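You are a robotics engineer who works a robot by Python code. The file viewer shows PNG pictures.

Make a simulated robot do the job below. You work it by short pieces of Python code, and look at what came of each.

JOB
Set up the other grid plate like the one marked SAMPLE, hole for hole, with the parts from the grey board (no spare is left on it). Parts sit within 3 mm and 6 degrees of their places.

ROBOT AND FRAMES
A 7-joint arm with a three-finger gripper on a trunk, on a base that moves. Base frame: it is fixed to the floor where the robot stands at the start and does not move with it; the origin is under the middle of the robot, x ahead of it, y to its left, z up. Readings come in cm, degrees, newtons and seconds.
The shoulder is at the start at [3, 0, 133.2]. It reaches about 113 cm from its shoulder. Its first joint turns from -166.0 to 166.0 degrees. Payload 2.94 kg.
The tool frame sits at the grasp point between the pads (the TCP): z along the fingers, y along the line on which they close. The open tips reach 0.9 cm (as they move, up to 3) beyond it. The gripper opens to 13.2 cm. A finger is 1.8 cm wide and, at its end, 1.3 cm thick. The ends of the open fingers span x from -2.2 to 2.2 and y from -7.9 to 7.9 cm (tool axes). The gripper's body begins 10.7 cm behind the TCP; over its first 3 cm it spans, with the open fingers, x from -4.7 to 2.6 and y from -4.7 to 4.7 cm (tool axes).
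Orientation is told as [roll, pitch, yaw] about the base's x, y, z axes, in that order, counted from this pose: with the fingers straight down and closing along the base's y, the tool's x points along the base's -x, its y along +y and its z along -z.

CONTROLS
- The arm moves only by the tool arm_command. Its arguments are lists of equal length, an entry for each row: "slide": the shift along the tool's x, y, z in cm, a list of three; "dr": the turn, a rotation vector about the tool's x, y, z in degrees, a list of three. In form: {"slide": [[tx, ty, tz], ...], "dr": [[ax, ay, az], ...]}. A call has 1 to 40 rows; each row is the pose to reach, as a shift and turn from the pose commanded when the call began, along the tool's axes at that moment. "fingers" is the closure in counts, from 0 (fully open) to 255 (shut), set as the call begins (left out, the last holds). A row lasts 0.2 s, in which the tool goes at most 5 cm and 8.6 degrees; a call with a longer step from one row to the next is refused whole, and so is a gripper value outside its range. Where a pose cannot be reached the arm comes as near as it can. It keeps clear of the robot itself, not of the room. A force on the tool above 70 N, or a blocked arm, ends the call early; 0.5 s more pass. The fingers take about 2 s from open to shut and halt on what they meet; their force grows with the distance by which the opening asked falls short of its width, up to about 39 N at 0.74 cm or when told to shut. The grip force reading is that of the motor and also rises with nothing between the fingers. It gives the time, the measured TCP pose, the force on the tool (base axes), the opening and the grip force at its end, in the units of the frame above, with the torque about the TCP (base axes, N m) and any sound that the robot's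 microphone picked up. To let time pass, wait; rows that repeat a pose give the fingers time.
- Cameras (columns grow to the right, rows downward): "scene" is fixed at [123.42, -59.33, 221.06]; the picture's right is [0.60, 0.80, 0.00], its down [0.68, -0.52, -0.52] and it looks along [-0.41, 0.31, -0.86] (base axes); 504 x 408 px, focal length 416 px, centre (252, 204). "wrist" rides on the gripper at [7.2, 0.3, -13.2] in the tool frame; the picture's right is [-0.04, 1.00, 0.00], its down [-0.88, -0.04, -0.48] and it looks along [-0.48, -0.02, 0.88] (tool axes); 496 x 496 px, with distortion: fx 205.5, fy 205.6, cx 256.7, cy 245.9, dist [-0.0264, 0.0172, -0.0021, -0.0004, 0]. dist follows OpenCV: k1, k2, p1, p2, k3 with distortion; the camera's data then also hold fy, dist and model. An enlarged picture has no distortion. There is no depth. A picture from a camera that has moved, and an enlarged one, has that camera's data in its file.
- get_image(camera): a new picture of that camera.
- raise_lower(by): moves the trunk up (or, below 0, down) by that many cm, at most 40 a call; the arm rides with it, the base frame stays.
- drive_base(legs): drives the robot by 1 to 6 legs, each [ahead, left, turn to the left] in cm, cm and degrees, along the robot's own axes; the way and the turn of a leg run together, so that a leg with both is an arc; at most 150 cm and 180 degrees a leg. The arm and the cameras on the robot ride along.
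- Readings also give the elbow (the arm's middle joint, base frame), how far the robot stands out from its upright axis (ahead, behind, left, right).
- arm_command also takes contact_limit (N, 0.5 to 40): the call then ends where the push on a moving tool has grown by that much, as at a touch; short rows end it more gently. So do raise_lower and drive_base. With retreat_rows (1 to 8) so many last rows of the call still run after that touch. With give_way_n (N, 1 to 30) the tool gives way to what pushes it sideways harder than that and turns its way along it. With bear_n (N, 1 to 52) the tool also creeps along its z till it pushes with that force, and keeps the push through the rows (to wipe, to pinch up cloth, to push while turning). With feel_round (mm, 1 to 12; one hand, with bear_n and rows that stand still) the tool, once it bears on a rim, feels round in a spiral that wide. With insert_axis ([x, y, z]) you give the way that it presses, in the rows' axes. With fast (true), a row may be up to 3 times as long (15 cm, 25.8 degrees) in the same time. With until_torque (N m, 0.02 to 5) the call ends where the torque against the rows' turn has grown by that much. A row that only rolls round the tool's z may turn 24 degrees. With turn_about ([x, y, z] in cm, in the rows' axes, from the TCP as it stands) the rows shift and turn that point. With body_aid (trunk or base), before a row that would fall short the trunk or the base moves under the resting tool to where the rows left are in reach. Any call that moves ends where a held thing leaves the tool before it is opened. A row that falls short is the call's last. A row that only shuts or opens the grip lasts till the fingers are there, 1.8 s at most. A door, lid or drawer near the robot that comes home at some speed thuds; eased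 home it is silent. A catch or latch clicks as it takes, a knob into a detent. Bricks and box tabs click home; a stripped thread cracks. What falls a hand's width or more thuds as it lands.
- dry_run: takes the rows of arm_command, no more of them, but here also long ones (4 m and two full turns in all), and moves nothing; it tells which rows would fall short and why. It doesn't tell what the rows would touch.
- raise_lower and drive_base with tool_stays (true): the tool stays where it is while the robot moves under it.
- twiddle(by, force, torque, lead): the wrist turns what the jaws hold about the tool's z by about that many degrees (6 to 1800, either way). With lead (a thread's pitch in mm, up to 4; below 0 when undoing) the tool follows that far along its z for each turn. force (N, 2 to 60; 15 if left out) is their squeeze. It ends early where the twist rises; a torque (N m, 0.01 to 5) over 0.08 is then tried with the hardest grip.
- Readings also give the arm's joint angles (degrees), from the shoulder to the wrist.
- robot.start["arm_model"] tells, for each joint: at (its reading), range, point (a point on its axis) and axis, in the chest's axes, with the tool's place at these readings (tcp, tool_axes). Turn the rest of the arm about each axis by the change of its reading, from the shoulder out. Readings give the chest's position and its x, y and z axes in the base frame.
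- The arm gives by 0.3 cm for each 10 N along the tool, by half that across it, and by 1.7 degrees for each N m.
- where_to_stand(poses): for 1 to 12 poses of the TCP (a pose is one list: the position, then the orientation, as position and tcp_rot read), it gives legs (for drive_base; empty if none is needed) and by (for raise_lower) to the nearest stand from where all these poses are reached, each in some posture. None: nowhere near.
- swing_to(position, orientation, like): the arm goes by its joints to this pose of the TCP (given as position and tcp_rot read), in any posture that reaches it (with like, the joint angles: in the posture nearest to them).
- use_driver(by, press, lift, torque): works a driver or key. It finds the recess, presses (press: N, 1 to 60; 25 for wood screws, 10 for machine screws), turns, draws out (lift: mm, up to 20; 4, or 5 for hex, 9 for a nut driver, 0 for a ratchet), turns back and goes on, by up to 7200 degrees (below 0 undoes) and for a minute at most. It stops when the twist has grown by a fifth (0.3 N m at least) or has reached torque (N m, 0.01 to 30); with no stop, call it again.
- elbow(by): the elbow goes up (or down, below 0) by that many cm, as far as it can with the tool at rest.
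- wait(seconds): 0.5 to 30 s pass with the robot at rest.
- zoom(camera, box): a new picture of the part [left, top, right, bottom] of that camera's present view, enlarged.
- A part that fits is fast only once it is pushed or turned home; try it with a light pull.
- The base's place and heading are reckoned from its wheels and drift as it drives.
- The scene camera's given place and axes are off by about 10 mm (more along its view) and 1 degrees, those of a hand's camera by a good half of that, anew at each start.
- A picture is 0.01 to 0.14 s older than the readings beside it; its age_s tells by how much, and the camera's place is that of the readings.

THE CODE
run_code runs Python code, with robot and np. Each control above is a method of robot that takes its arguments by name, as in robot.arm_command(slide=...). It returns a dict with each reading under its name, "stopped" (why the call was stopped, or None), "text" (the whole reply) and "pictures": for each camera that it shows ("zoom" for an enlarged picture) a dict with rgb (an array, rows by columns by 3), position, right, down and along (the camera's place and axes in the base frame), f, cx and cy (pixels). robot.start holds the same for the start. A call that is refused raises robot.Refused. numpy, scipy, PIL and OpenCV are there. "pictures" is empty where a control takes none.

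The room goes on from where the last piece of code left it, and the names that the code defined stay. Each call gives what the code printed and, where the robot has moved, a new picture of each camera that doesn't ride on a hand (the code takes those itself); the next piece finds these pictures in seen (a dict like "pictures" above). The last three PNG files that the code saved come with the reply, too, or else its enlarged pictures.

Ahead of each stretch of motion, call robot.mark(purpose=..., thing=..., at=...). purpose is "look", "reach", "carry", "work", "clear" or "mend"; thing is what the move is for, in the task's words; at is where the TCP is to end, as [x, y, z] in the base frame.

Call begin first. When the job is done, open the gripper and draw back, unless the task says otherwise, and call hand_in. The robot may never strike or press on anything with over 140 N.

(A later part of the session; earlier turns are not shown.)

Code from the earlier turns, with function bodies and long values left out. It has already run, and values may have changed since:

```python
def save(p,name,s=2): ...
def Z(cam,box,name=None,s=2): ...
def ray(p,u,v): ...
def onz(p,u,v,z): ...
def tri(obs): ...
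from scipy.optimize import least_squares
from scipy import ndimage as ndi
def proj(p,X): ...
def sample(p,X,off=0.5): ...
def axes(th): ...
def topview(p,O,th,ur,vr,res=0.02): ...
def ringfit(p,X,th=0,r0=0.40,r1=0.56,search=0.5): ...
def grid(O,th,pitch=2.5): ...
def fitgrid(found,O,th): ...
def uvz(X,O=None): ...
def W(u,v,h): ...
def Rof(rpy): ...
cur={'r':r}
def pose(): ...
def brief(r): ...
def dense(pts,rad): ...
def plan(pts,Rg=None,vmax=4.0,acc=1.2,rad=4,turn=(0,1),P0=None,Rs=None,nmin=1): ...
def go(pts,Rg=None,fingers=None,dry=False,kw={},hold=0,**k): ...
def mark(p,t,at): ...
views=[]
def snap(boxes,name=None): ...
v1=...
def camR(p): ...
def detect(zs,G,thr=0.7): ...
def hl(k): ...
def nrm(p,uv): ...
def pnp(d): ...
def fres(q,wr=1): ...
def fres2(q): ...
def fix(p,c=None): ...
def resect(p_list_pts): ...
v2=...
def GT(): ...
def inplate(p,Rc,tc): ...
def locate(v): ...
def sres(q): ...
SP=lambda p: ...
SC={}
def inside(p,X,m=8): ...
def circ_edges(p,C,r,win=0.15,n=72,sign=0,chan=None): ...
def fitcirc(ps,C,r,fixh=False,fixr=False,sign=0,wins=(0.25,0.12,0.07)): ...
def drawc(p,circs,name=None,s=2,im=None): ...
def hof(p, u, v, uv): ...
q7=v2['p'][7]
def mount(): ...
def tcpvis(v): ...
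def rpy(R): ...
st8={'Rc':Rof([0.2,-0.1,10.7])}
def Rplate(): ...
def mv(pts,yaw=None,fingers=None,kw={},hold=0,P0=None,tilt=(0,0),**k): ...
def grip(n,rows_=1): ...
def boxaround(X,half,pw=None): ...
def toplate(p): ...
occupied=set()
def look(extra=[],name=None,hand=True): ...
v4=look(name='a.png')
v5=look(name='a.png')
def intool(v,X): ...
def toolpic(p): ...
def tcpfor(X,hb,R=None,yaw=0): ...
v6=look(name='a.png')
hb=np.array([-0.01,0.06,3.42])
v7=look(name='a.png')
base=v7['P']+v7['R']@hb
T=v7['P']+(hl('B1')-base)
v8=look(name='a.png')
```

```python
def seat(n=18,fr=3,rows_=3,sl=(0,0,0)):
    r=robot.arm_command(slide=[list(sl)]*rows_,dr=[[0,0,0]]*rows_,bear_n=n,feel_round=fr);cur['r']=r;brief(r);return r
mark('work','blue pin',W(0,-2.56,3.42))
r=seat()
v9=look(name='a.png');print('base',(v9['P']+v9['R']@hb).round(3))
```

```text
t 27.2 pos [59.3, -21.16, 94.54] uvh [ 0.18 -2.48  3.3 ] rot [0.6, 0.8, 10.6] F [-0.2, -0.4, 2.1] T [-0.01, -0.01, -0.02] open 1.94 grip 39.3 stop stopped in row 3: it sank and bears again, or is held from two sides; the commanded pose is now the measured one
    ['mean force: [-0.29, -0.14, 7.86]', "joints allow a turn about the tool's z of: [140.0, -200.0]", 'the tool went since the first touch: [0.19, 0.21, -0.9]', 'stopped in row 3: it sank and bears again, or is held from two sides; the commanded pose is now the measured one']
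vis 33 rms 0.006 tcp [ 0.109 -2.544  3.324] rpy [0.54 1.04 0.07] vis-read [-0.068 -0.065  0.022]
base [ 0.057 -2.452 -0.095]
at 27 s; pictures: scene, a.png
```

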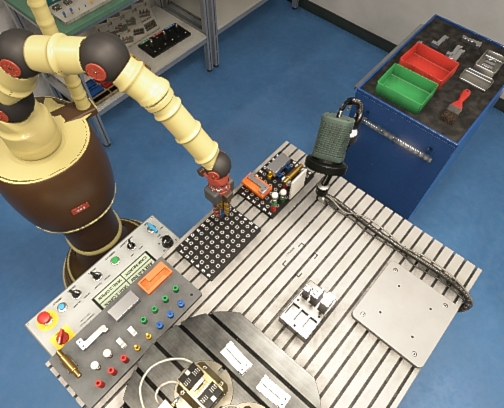

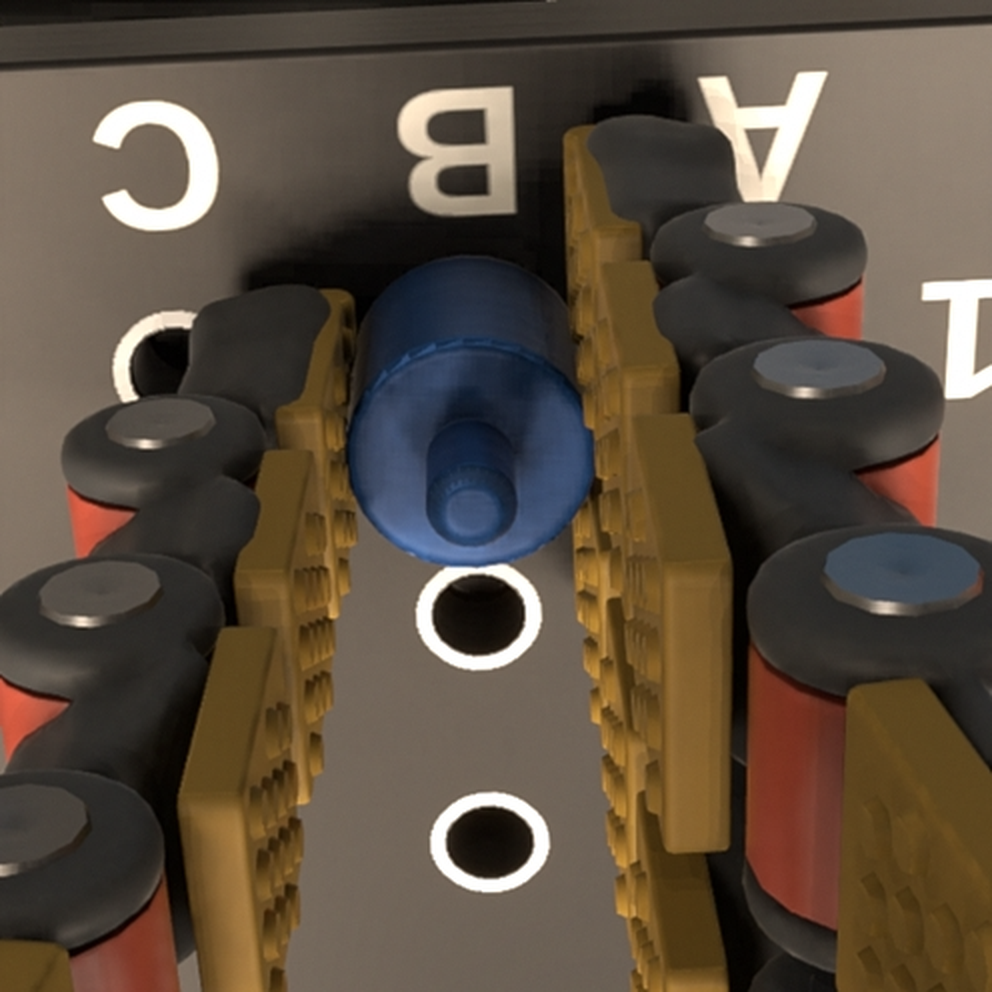

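```python
HB=0.2
# obstacles: name -> (u,v,half_u,half_v,top,round)
OB={}
for i in range(1,4): OB[f'b{i}']=(13.056,-30.1-4.4*i,1.0,1.0,2.2,1);OB[f'b{i}p']=(13.056,-30.1-4.4*i,.36,.36,3.2,1)
for i in range(2): OB[f'y{i}']=(13.056,-47.7-4.4*i,.9,.9,1.9,1);OB[f'y{i}p']=(13.056,-47.7-4.4*i,.45,.45,4.3,1)
for i in range(3): OB[f'r{i}']=(13.056,-56.5-4.4*i,.9,.9,4.3,1)
for i in range(4): OB[f'g{i}']=(8.452,-32.303-4.4*i,.9,.9,2.7,1)
for i in range(2): OB[f'v{i}']=(8.452,-49.9-4.4*i,1.7,.75,2.4,0)
for i in range(2): OB[f's{i}']=(8.452,-58.7-4.4*i,1.15,1.15,5.6,1)
OB['nest']=(1.2,-34,2.8,5.4,1.8,0);OB['block']=(1.0,-47,2.3,4.8,2.5,0);OB['lever']=(1,-59,2.3,4.8,2.0,0);OB['shaft']=(2,-68,5.6,1.8,3.2,0)
OB['B1']=(0,-2.5,1,1,2,1);OB['B1p']=(0,-2.5,.36,.36,3,1);occupied.add('B1')
def body(op,held=None):
    pts=[]
    for x0,x1,sg_ in ((-.9,.9,-1),(-2.2,2.2,1)):
        for x in np.linspace(x0,x1,int((x1-x0)/0.3)+1):
            for z,th_ in ((2.97,1.3),(1.2,1.35),(0.8,1.9),(-2,2.1),(-4.5,2.4),(-7,3.0)):
                for y in np.linspace(0,th_,5): pts.append((x,sg_*(op/2+y),z))
    if held is not None: pts+=list(held)
    return np.array(pts)
def heldpts(hb,r=1.0,peg=0.95):
    a_=np.arange(12)*np.pi/6
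    return [(hb[0]+rr*np.cos(t),hb[1]+rr*np.sin(t),hb[2]+dz) for t in a_ for rr,dz in ((r,0),(0.4,peg))]
def clear(pts,op,held=None,yaw=(0,0),rad=4,skip=(),turn=(0,1)):
    D=dense(pts,rad);s=np.r_[0,np.cumsum(np.linalg.norm(np.diff(D,axis=0),axis=1))];d=np.arange(0,s[-1]+0.1,0.25)
    X=np.stack([np.interp(d,s,D[:,k]) for k in range(3)],1);f=np.clip((d/s[-1]-turn[0])/(turn[1]-turn[0]),0,1)
    B=body(op,held);Q=np.array([x+B@Rof([0,0,yaw[0]+(yaw[1]-yaw[0])*ff]).T for x,ff in zip(X,f)]).reshape(-1,3)
    res=[]
    for k,(u,v,hu,hv,top,rd) in OB.items():
        if k in skip: continue
        du,dv=np.abs(Q[:,0]-u),np.abs(Q[:,1]-v)
        dh=np.maximum(np.hypot(du,dv)-hu,0) if rd else np.hypot(np.maximum(du-hu,0),np.maximum(dv-hv,0))
        res.append((float(np.hypot(dh,np.maximum(Q[:,2]-top,0)).min().round(2)),k))
    res.sort();return res[:4]
def here():
    v=views[-1]
    return v['P'] if v['r'] is cur['r'] else uvz(cur['r']['position'])+np.array([-0.04,0,0])
def resync(): st8['Rc']=Rof(cur['r']['tcp_rot'])
resync()
P_=here();G_=np.array([13.056,-34.55,HB+3.38])
path=[P_+[0,0,4.5],[G_[0],G_[1],8.0],G_]
print(clear([P_]+path,2.95,rad=2.5))
mark('clear','blue pin',W(*P_));grip(198)
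mark('reach','blue pin',W(*G_))
r=mv(path,yaw=0,P0=P_,rad=2.5)
v=look(name='a.png')
```

```text
[(0.43, 'b1'), (0.44, 'B1'), (0.58, 'b2'), (0.62, 'b2p')]
t 27.9 pos [59.36, -21.26, 94.46] uvh [ 0.22 -2.59  3.22] rot [0.6, 0.8, 10.6] F [0.5, 0.3, -0.3] T [-0.01, -0.02, -0.04] open 2.96 grip 0.1 stop None
    ['mean force: [-0.14, -0.04, 0.76]', "joints allow a turn about the tool's z of: [140.0, -200.0]"]
t 31.1 pos [77.85, -50.32, 94.91] uvh [ 13.1  -34.53   3.67] rot [-0.2, 0.0, 10.6] F [-0.6, 0.2, -0.4] T [0.0, -0.04, 0.03] open 2.96 grip 0.1 stop None
    ["joints allow a turn about the tool's z of: [170.0, -170.0]"]
vis 12 rms 0.006 tcp [ 12.945 -34.605   3.618] rpy [-0.1   0.16  0.15] vis-read [-0.152 -0.071 -0.054]
at 31 s; pictures: scene, a.png
```

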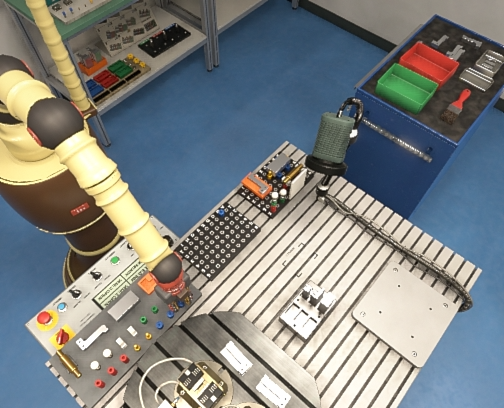

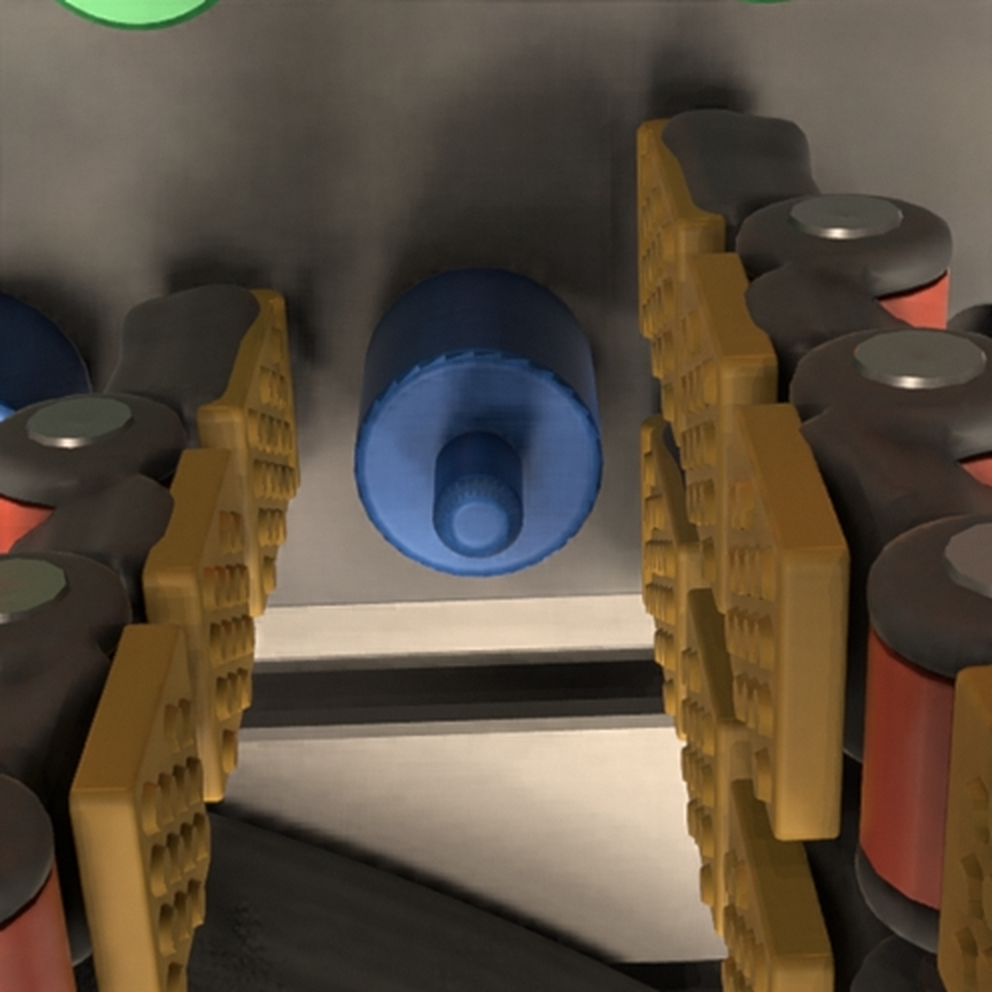

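```python
def meas(v,z,r,sign=0,c0=(0,0.04),wins=(0.2,0.1,0.06)):
    f=fitcirc([toolpic(v['z'][0])],np.array([c0[0],c0[1],z]),r,fixh=True,fixr=True,sign=sign,wins=wins)
    print('  in tool',f[0].round(3),'res %.3f'%f[1]);return f[0][:3]
def close_on(v,hedge,r,sign=0,n=255,yaw=0):
    P_=v['P'];c_=meas(v,P_[2]-hedge,r,sign)
    dl=Rof([0,0,yaw])@np.array([c_[0]+0.01,c_[1]-0.055,0])
    if np.linalg.norm(dl)>0.07: return mv([P_+dl],fingers=n,P0=P_,hold=3)
    return grip(n)
def carry(name,X,hb,top=8.5,op=2.0,r=1.0,hov=1.7,yaw=(0,0),via=None,skip=(),held=None,lift=4.5,rad=2.5,turn=(0.15,0.85),minc=0.3):
    P_=here();T=tcpfor(np.array(X,float)+[0,0,hov],hb,yaw=yaw[1])
    path=[np.array([P_[0],P_[1],max(top,P_[2]+lift)])]+(via or [])+[np.array([T[0],T[1],max(top,T[2]+1.5)]),T]
    c_=clear([P_]+path,op,heldpts(hb,r) if held is None else held,yaw=yaw,rad=rad,skip=skip,turn=turn);print('  clearance',c_)
    assert c_[0][0]>minc
    mark('carry',name,W(*T));mv(path,yaw=yaw[1],P0=P_,rad=rad,turn=turn)
def insert(name,v,X,hb,lim=12,n=15):
    base=v['P']+v['R']@hb;print('  base',base.round(3));T=v['P']+(np.array(X,float)-base)
    mark('carry',name,W(*T))
    r=mv([T+[0,0,min(1.25,v['P'][2]-T[2]-0.1)],T+[0,0,-0.5]],P0=v['P'],kw=dict(contact_limit=lim),vmax=0.35,rad=0.2)
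    hh=uvz(r['position'])[2]-T[2];print('  above seat %.2f'%hh)
    if hh>0.22:
        mark('work',name,W(*T));r=seat(n);resync();print('  above seat %.2f'%(uvz(r['position'])[2]-T[2]))
    v2_=look(name='a.png');print('  base',(v2_['P']+v2_['R']@hb).round(3));return v2_
close_on(v,2.1,0.985)
v=look();c_=meas(v,v['P'][2]-2.1,0.985);hb=np.array([c_[0],c_[1],v['P'][2]-0.22])
for k in('b1','b1p'):OB.pop(k)
carry('blue pin',hl('B3'),hb)
v=look(name='b.png');c_=meas(v,c_[2],0.985);hb[:2]=c_[:2]
v=insert('blue pin',v,hl('B3'),hb)
```

```text
in tool [-0.137  0.103  1.518  0.985] res 0.007
t 32.0 pos [78.11, -50.35, 94.74] uvh [ 13.35 -34.61   3.5 ] rot [-0.2, 0.1, 10.6] F [0.0, 0.4, 0.1] T [0.0, 0.0, 0.02] open 1.91 grip 27.1 stop None
    ['mean force: [-0.16, 0.07, -0.53]', "joints allow a turn about the tool's z of: [170.0, -170.0]"]
vis 18 rms 0.008 tcp [ 13.125 -34.577   3.526] rpy [-0.14  0.16  0.14] vis-read [-0.223  0.034  0.023]
  in tool [0.036 0.024 1.426 0.985] res 0.007
  clearance [(0.68, 'b2'), (1.07, 'b2p'), (1.57, 'g0'), (2.01, 'B1')]
t 35.3 pos [63.98, -20.13, 96.12] uvh [ 4.97 -2.32  4.88] rot [-0.1, -0.2, 10.6] F [0.0, -0.9, 0.5] T [-0.01, 0.03, 0.01] open 1.91 grip 38.6 stop None
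    ["joints allow a turn about the tool's z of: [140.0, -190.0]"]
vis 49 rms 0.009 tcp [ 4.821 -2.435  4.864] rpy [-0.15  0.13  0.12] vis-read [-0.146 -0.114 -0.019]
  in tool [0.032 0.023 1.426 0.985] res 0.008
  base [ 4.783 -2.42   1.558]
t 37.1 pos [64.48, -20.17, 95.43] uvh [ 5.45 -2.45  4.19] rot [0.0, -0.2, 10.6] F [-0.7, 0.1, 3.0] T [0.03, 0.0, -0.02] open 1.91 grip 38.7 stop stopped in row 7: the force on the tool changed by as much as was asked; the commanded pose now lies on the row's line, as far along as the tool got
    ["joints allow a turn about the tool's z of: [140.0, -190.0]", "stopped in row 7: the force on the tool changed by as much as was asked; the commanded pose now lies on the row's line, as far along as the tool got"]
  above seat 0.89
t 42.4 pos [64.2, -20.2, 94.51] uvh [ 5.17 -2.43  3.27] rot [-0.6, 0.5, 10.5] F [-1.7, 0.7, 2.2] T [0.0, 0.01, 0.01] open 1.91 grip 39.2 stop stopped in row 3: it sank and bears again, or is held from two sides; the commanded pose is now the measured one
    ['mean force: [-0.28, -0.67, 7.66]', "joints allow a turn about the tool's z of: [140.0, -190.0]", 'the tool went since the first touch: [-0.22, -0.08, -0.89]', 'stopped in row 3: it sank and bears again, or is held from two sides; the commanded pose is now the measured one']
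  above seat -0.03
vis 39 rms 0.005 tcp [ 5.142 -2.503  3.294] rpy [-0.62  0.6   0.  ] vis-read [-0.029 -0.074  0.021]
  base [ 5.076 -2.515 -0.012]
at 42 s; pictures: scene, b.png, a.png
```

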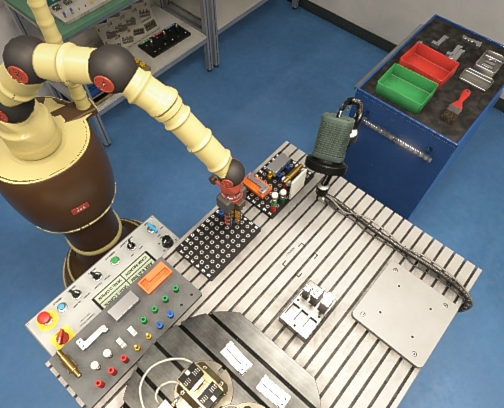

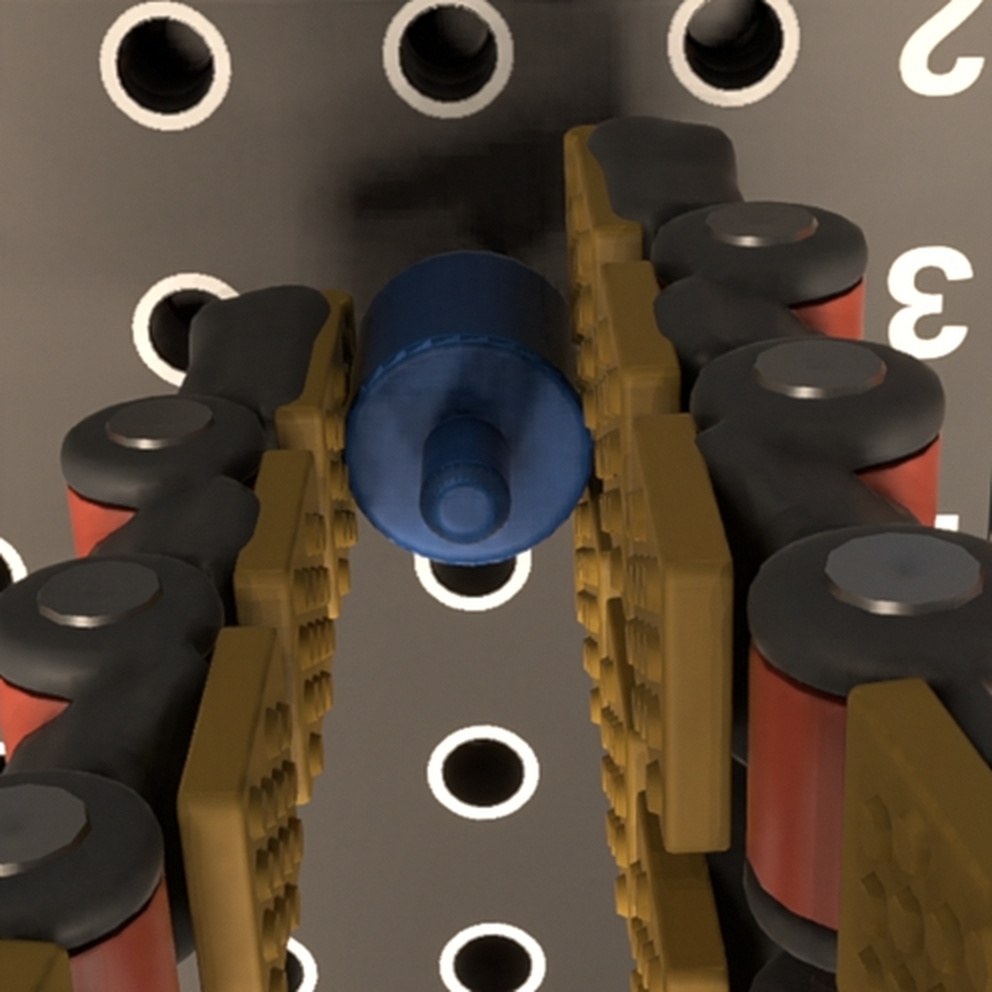

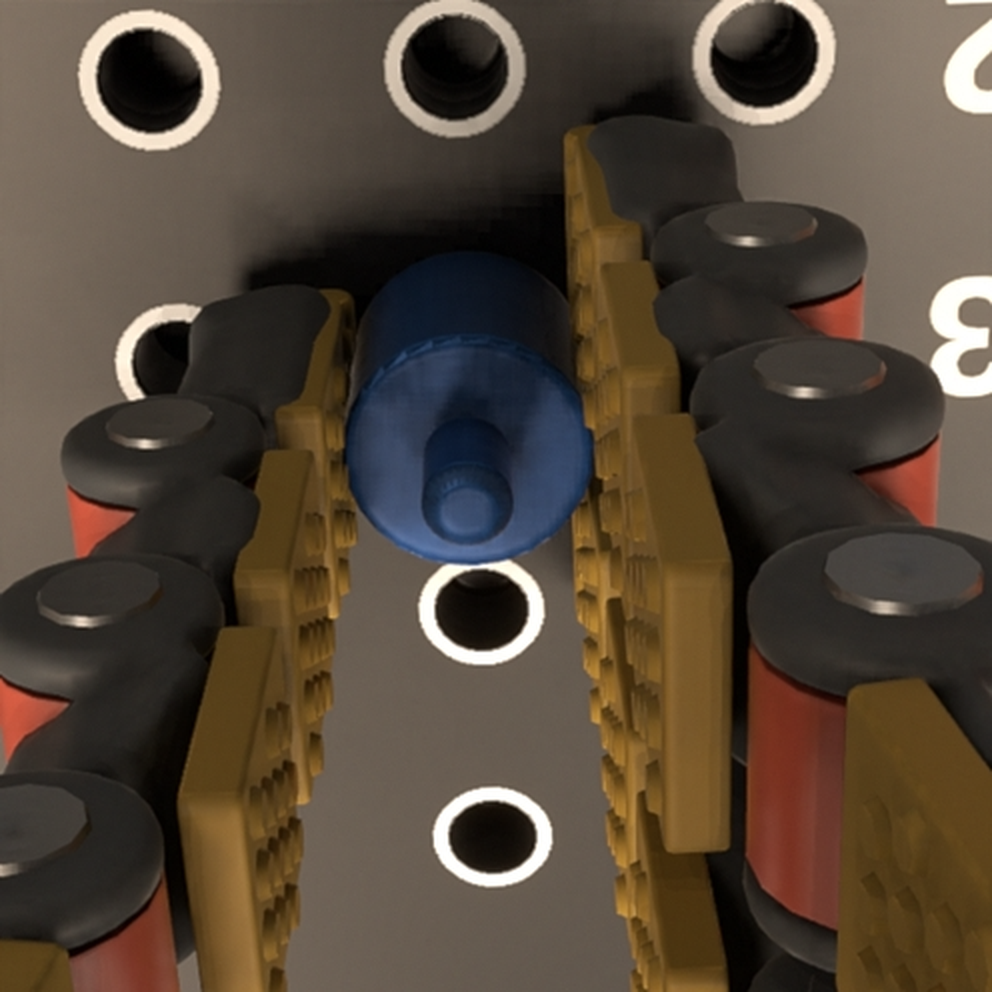

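```python
OB['B3']=(5,-2.5,1,1,2,1);OB['B3p']=(5,-2.5,.36,.36,3,1);occupied.add('B3')
q8=v2['p'][8]
print('yellow tip',hof(q8,520/2,562/2,(13.056,-47.7)),hof(q8,63/2,580/2,(13.056,-52.1)))
im=drawc(q8,[(13.056,-47.7,0.3,0.85),(13.056,-47.7,1.7,0.85),(13.056,-52.1,0.3,0.8),(13.056,-52.1,1.8,0.8),(13.056,-52.1,4.0,0.45)],'a.png')
ps=[v1['p'][8],v1['p'][9],SC['b3'],SC['b2'],v2['p'][9]]
for i in range(3):
    f=fitcirc(ps,np.array([13.056,-56.5-4.4*i,4.2]),0.83,sign=-1);print('red',f[0].round(3),f[1:])
drawc(v1['p'][9],[(13.056,-56.5-4.4*i,h,0.9) for i in range(3) for h in (0.25,4.2)]+[(8.452,-58.7-4.4*i,h,0.8) for i in range(2) for h in (0.25,1.6)],'b.png')
drawc(SC['b3'],[(13.056,-56.5-4.4*i,h,0.9) for i in range(3) for h in (0.25,4.2)]+[(8.452,-58.7-4.4*i,h,0.8) for i in range(2) for h in (0.25,1.6)],'c.png');
```

```text
yellow tip [ 13.062 -47.698   3.905] [ 13.052 -52.101   3.884]
red [ 13.052 -56.495   4.18    0.829] (np.float64(0.005631308795651879), 3)
red [ 13.061 -60.893   4.218   0.834] (np.float64(0.009324253231865864), 2)
red [ 13.023 -65.303   4.062   0.832] (np.float64(0.008229006869328759), 2)
at 42 s; pictures: a.png, b.png, c.png
```

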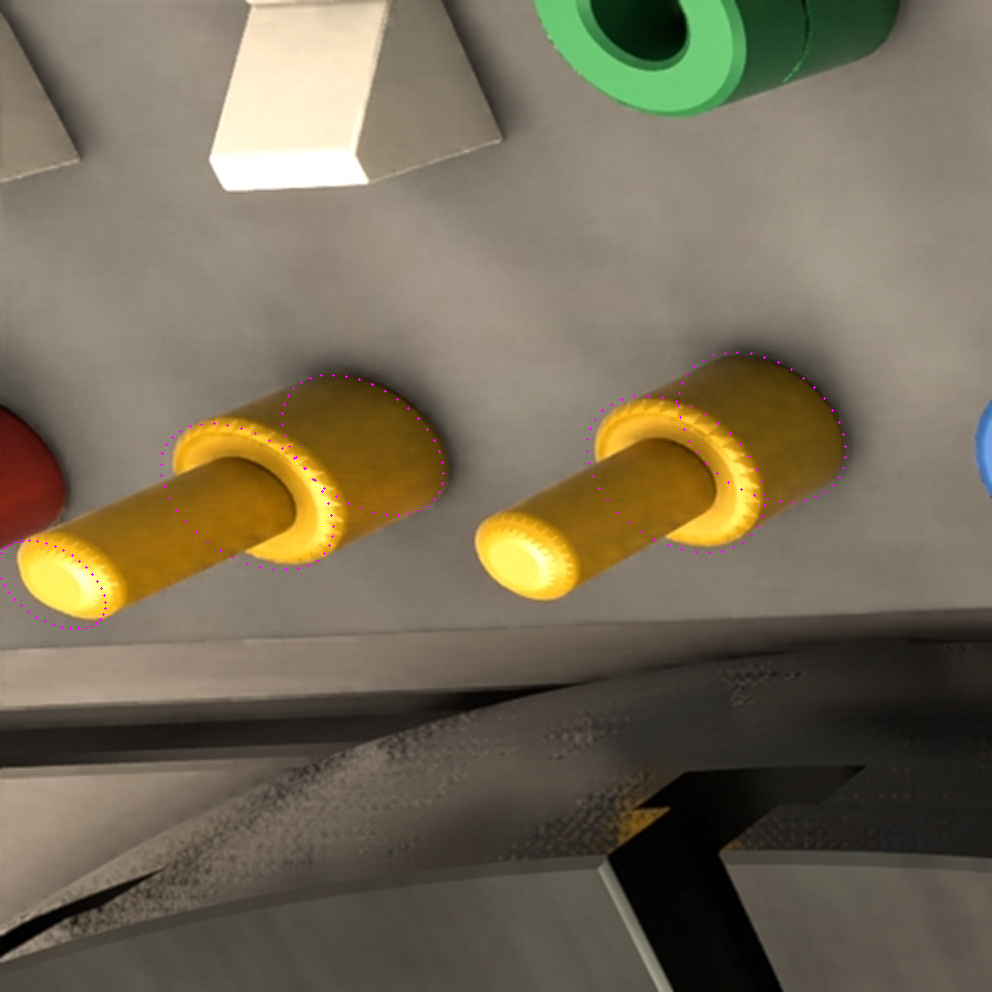

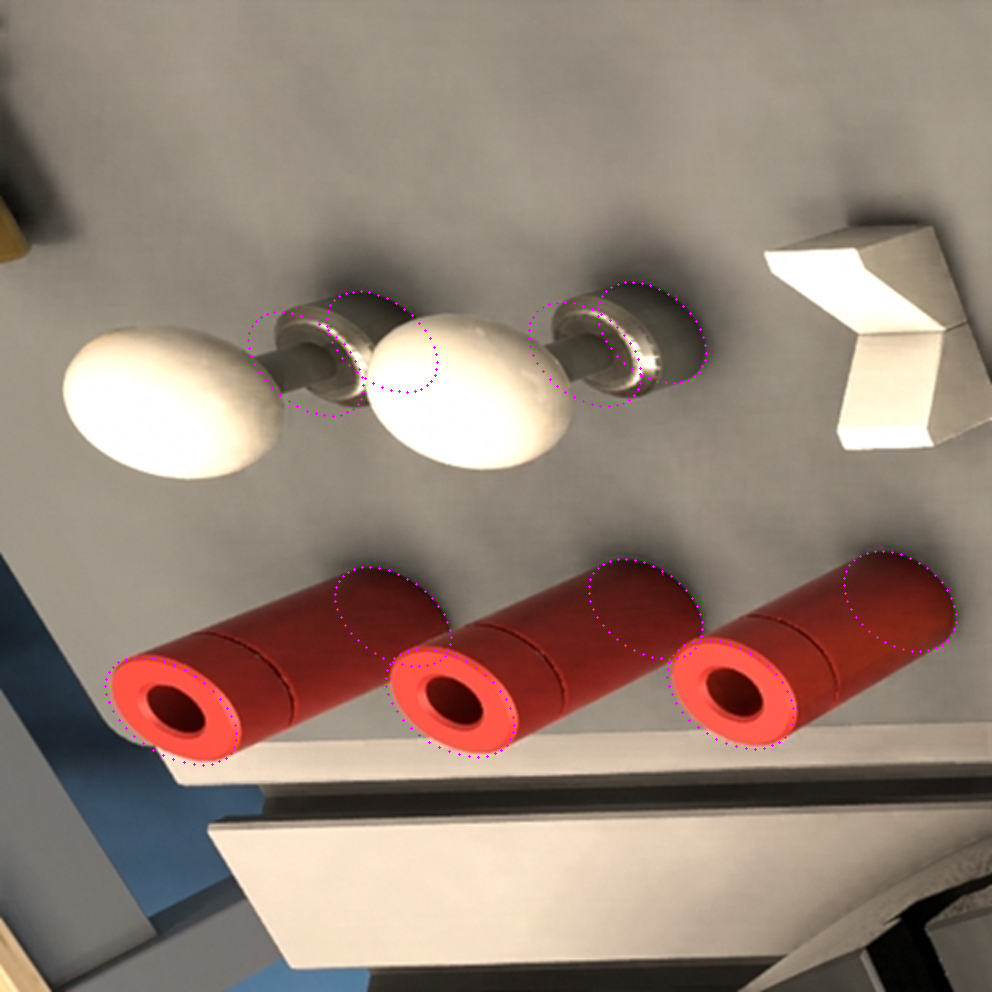

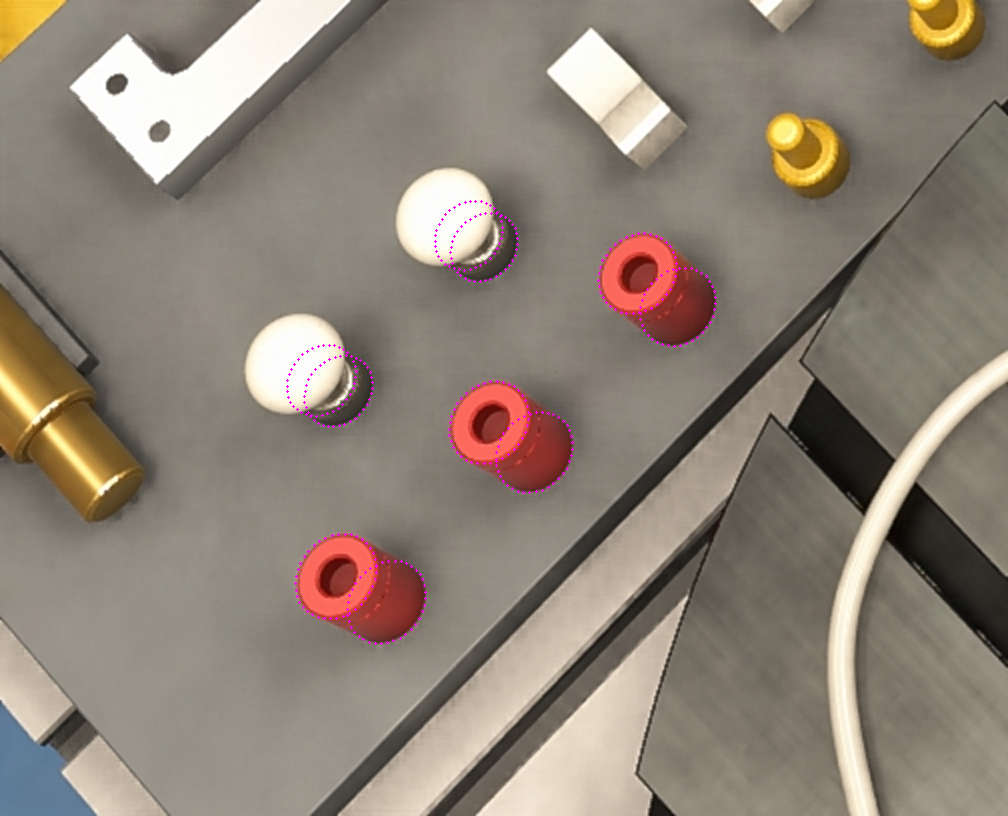

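```python
for c1 in ((675,483),(635,522)):
    for c2 in ((600,868),(722,850)):
        X_,e_=tri([(SC['b2'],c1[0]/2,c1[1]/2),(q8,c2[0]/2,c2[1]/2)]);print(c1,c2,X_.round(2),np.round(e_,3))
X_,e_=tri([(SC['b2'],917/2,297/2),(q7,555/2,768/2)]);print(X_.round(2),np.round(e_,3))
```

```text
(675, 483) (600, 868) [ 16.24 -47.36   4.61] [0.413 0.413]
(675, 483) (722, 850) [ 16.3  -47.09   3.83] [0.043 0.043]
(635, 522) (600, 868) [ 16.34 -48.32   3.98] [0.003 0.003]
(635, 522) (722, 850) [ 16.39 -48.04   3.19] [0.39 0.39]
[ 17.49 -40.13   3.97] [0.013 0.013]
at 42 s; pictures: none, as the robot has not moved
```

```python
OB['disc']=(40.2,-47.7,24,24,4.0,1)
def cnt(op): return int(round(198+(2.96-op)/0.0475))
def fetch(name,G_,op,rel=None,relname=None,top=8.3,yaw=(0,0),via=None,lift=4.5,rad=2.5,turn=(0.15,0.85),minc=0.25,skip=()):
    P_=here();G_=np.array(G_,float)
    path=[np.array([P_[0],P_[1],max(top,P_[2]+lift)])]+(via or [])+[np.array([G_[0],G_[1],max(top,G_[2]+3)]),G_]
    c_=clear([P_]+path,op,yaw=yaw,rad=rad,turn=turn,skip=skip);print('  clearance',c_);assert c_[0][0]>minc
    if rel is not None: mark('clear',relname,W(*P_));grip(cnt(rel))
    mark('reach',name,W(*G_));mv(path,yaw=yaw[1],P0=P_,rad=rad,turn=turn,fingers=None if rel==op else cnt(op))
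for i in range(2): OB[f'y{i}']=(13.056,-47.7-4.4*i,.8,.8,1.7,1);OB[f'y{i}p']=(13.056,-47.7-4.4*i,.45,.45,3.9,1)
fetch('yellow pin',[13.08,-47.75,3.55],2.8,rel=2.8,relname='blue pin')
v=look(name='a.png')
c_=meas(v,v['P'][2]-1.62,0.78)
drawc(toolpic(v['z'][0]),[(*c_,0.78)],'a.png');
```

```text
clearance [(0.4, 'B3'), (0.55, 'y0'), (0.6, 'y1p'), (0.63, 'b3')]
t 43.1 pos [64.22, -20.36, 94.55] uvh [ 5.16 -2.59  3.31] rot [-0.6, 0.3, 10.6] F [0.1, 0.5, 0.8] T [0.02, 0.01, 0.03] open 2.77 grip 0.1 stop None
    ['mean force: [0.23, 0.21, 0.63]', "joints allow a turn about the tool's z of: [140.0, -190.0]"]
t 47.5 pos [80.13, -63.31, 94.53] uvh [ 12.97 -47.72   3.29] rot [0.0, -0.3, 10.6] F [-0.1, 0.0, 0.1] T [-0.01, 0.01, -0.02] open 2.77 grip 0.1 stop None
    ["joints allow a turn about the tool's z of: [180.0, -150.0]"]
no grid in view
  in tool [-0.1    0.032  1.672  0.78 ] res 0.025
at 48 s; pictures: scene, a.png
```

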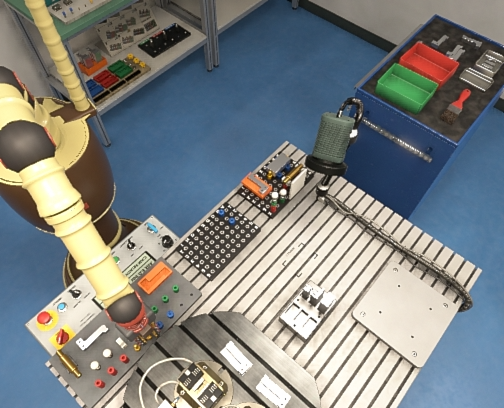

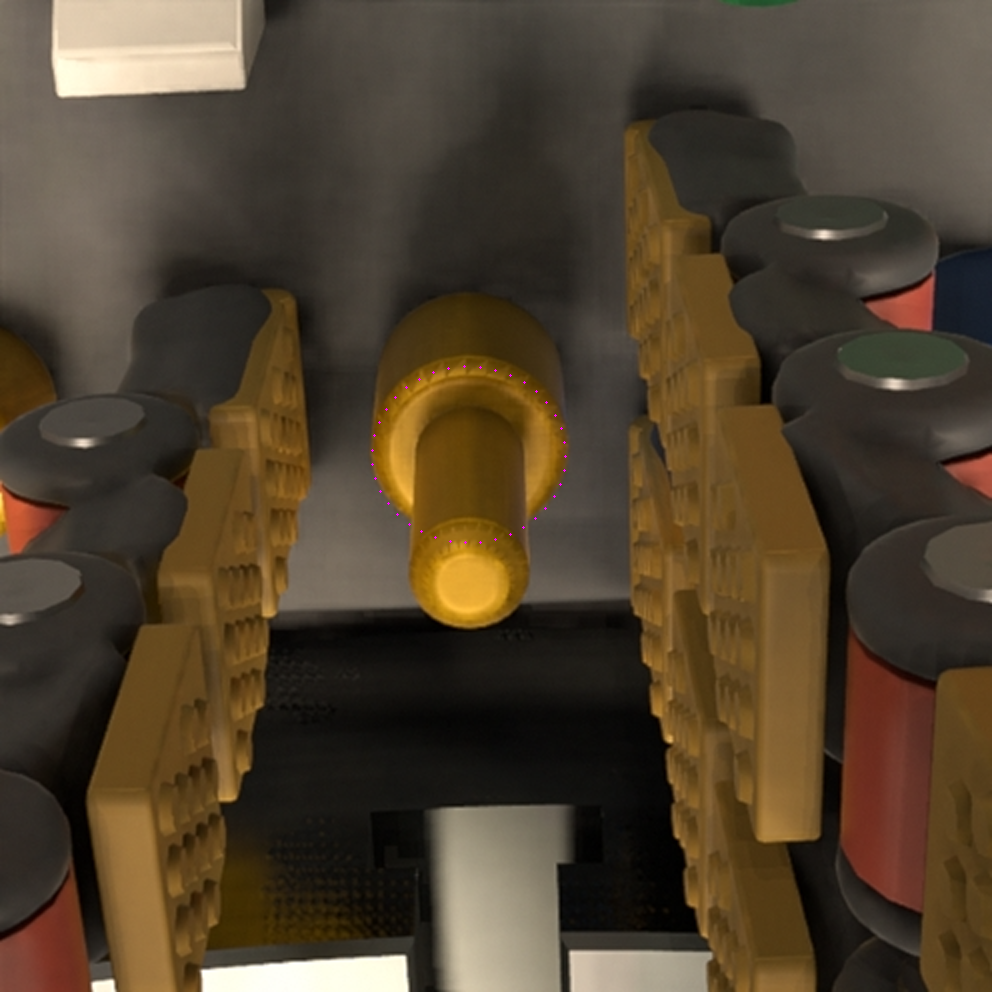

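```python
c_=meas(v,v['P'][2]-3.9,0.29,sign=-1,wins=(0.15,0.08,0.05))
P_=v['P'];dl=Rof([0,0,0])@np.array([c_[0],c_[1]-0.05,0])+[0,0,0.15]
mv([P_+dl],fingers=255,P0=P_,hold=4)
v=look(name='a.png');c_=meas(v,v['P'][2]-3.9,0.29,sign=-1,wins=(0.15,0.08,0.05));hb=np.array([c_[0],c_[1],v['P'][2]-0.2])
for k in('y0','y0p'):OB.pop(k)
carry('yellow pin',hl('E2'),hb,op=1.6,r=0.8,top=8.5)
v=look(name='b.png');c_=meas(v,c_[2],0.29,sign=-1,wins=(0.15,0.08,0.05));hb[:2]=c_[:2]
print('base',v['P']+v['R']@hb)
drawc(toolpic(v['z'][0]),[(*c_,0.29),(c_[0],c_[1],hb[2]-0.08,0.8),(c_[0],c_[1],hb[2]-1.38,0.8)],'b.png')
v['z']+=[Z('wrist',[400,170,496,266])];locate(v);save(v['z'][-1],'c.png')
```

```text
in tool [-0.108  0.071 -0.608  0.29 ] res 0.018
t 48.6 pos [80.39, -63.21, 94.92] uvh [ 13.24 -47.67   3.68] rot [-0.1, -0.2, 10.6] F [0.1, -0.2, -1.1] T [-0.05, -0.02, 0.0] open 1.52 grip 36.6 stop None
    ['mean force: [-0.05, -0.38, 0.26]', "joints allow a turn about the tool's z of: [180.0, -150.0]"]
no grid in view
  in tool [-0.023  0.116 -0.218  0.29 ] res 0.015
  clearance [(0.77, 'disc'), (0.9, 'b3p'), (0.96, 'b3'), (1.28, 'y1p')]
t 52.1 pos [62.65, -28.26, 96.43] uvh [  2.18 -10.07   5.19] rot [0.1, -0.2, 10.5] F [0.1, 0.2, 0.4] T [-0.02, -0.01, -0.04] open 1.52 grip 39.4 stop None
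    ["joints allow a turn about the tool's z of: [150.0, -190.0]"]
vis 14 rms 0.010 tcp [  2.21  -10.17    5.108] rpy [0.13 0.01 0.04] vis-read [ 0.033 -0.098 -0.085]
  in tool [-0.037  0.1   -0.218  0.29 ] res 0.012
base [  2.24578509 -10.06103821   1.62559003]
at 52 s; pictures: scene, a.png, b.png, c.png
```

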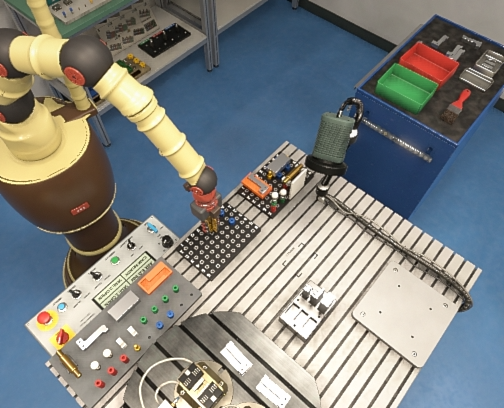

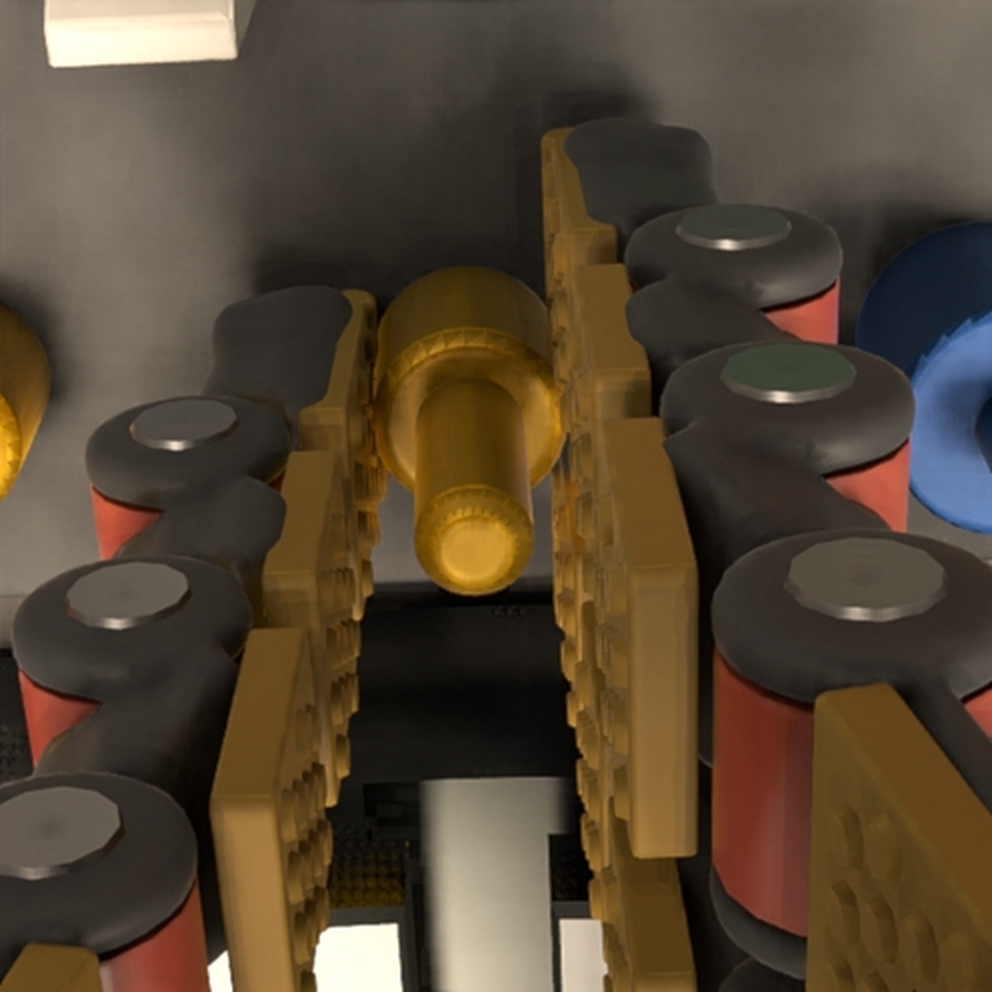

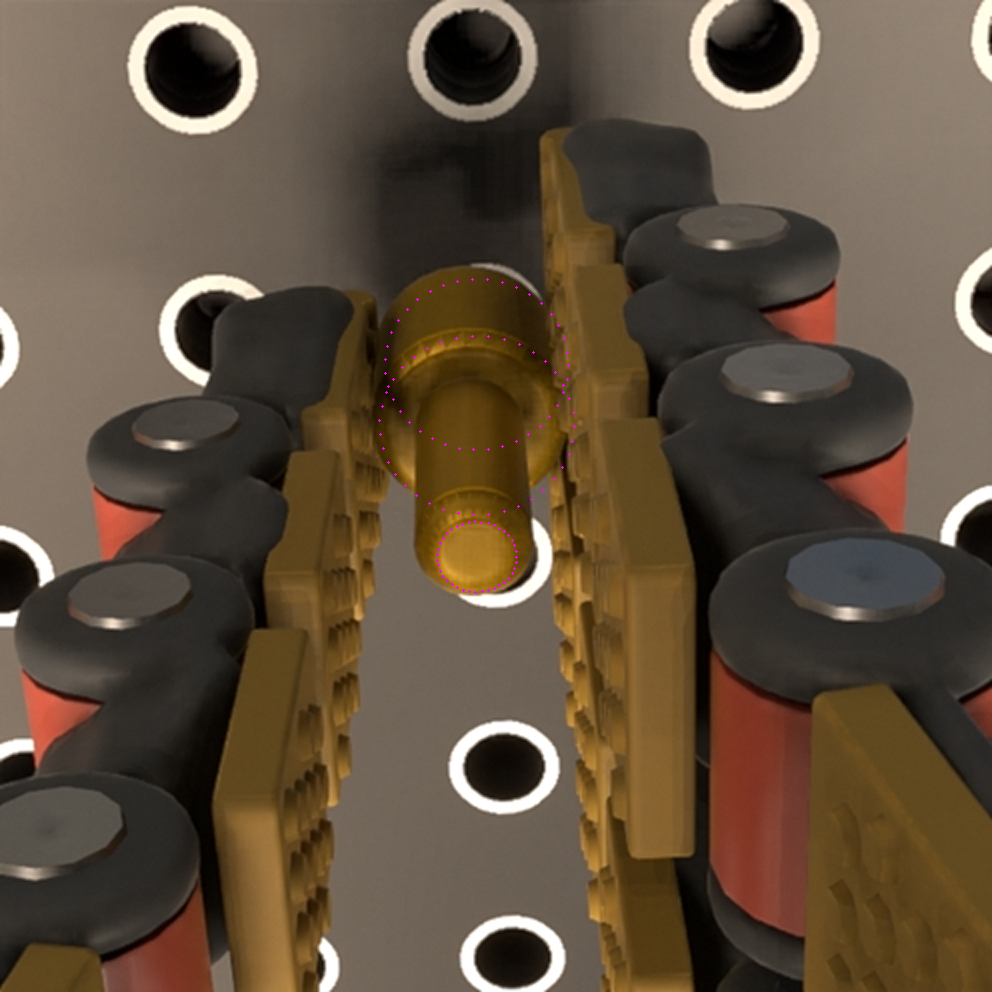

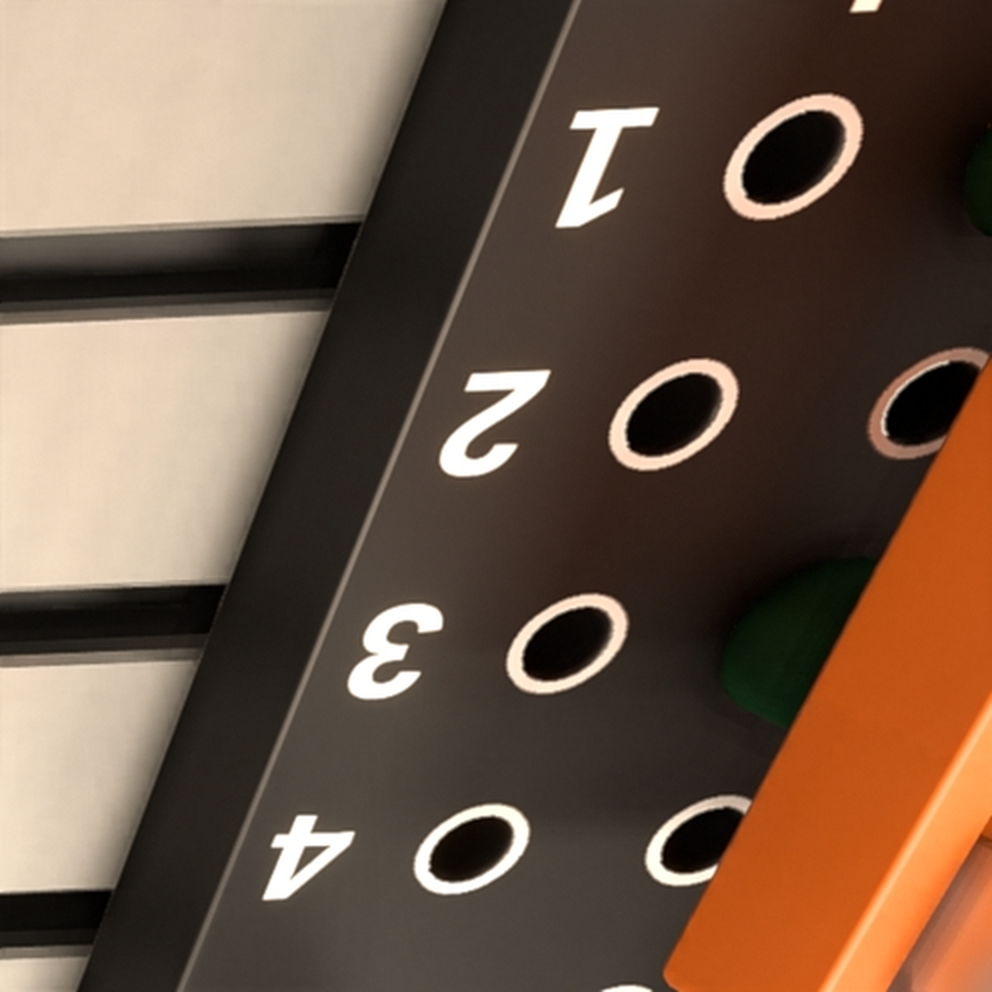

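```python
def measbase(v,z,r,c0=(0,0.04),amax=62,wins=(0.2,0.1,0.05),draw=None,pic=0):
    p=toolpic(v['z'][pic]);q=np.array(c0,float)
    for win in wins:
        a_=np.radians(np.linspace(-amax,amax,41));dd=np.arange(-win,win,0.005);dirs=np.stack([np.cos(a_),np.sin(a_),0*a_],1)
        X=np.r_[q,z]+dirs[:,None]*(r+dd)[None,:,None];im=sample(p,X).astype(float)
        im=np.log(im+12);g=ndi.gaussian_filter1d(im,2.5,axis=1,order=1,mode='nearest');m=np.linalg.norm(g,axis=2)
        Y=X[np.arange(41),m.argmax(1)]
        s=least_squares(lambda x:np.hypot(Y[:,0]-x[0],Y[:,1]-x[1])-r,q,loss='cauchy',f_scale=0.012);q=s.x
    print('  base edge in tool',q.round(3),'res %.3f'%np.median(abs(s.fun)))
    if draw: drawc(p,[(q[0],q[1],z,r)],draw)
    return q
q_=measbase(v,hb[2]-0.1,0.8,draw='b.png');hb[:2]=q_
def press(name,v,X,hb,n=15,fr=3,gain=0.7,start=1.2):
    base=v['P']+v['R']@hb;print('  base',base.round(3));e_=np.array(X,float)-base;T=v['P']+e_
    dl=np.array([e_[0]*gain,e_[1]*gain,min(0,e_[2]+start)]);sl=(Rplate().T@st8['Rc']).T@dl
    mark('carry',name,W(*T))
    r=seat(n,fr,rows_=4,sl=sl.round(3).tolist());resync()
    v2_=look(name='a.png');print('  base',(v2_['P']+v2_['R']@hb).round(3));return v2_
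try:
    v=press('yellow pin',v,hl('E2'),hb)
except robot.Refused as ex: print('refused',ex)
```

```text
base edge in tool [0.092 0.016] res 0.007
  base [  2.117 -10.146   1.625]
t 60.6 pos [63.11, -28.16, 94.64] uvh [  2.65 -10.06   3.4 ] rot [0.6, 1.1, 10.6] F [-2.4, -1.6, -0.4] T [-0.03, 0.04, 0.01] open 1.46 grip 39.1 stop stopped in row 4: it sank and bears again, or is held from two sides; the commanded pose is now the measured one
    ['mean force: [0.27, -0.74, 6.91]', "joints allow a turn about the tool's z of: [150.0, -190.0]", 'the tool went since the first touch: [0.06, -0.12, -0.02]', 'stopped in row 4: it sank and bears again, or is held from two sides; the commanded pose is now the measured one']
vis 28 rms 0.016 tcp [  2.612 -10.13    3.376] rpy [0.65 1.32 0.04] vis-read [-0.035 -0.073 -0.026]
  base [  2.439 -10.075  -0.103]
at 61 s; pictures: scene, b.png, a.png
```

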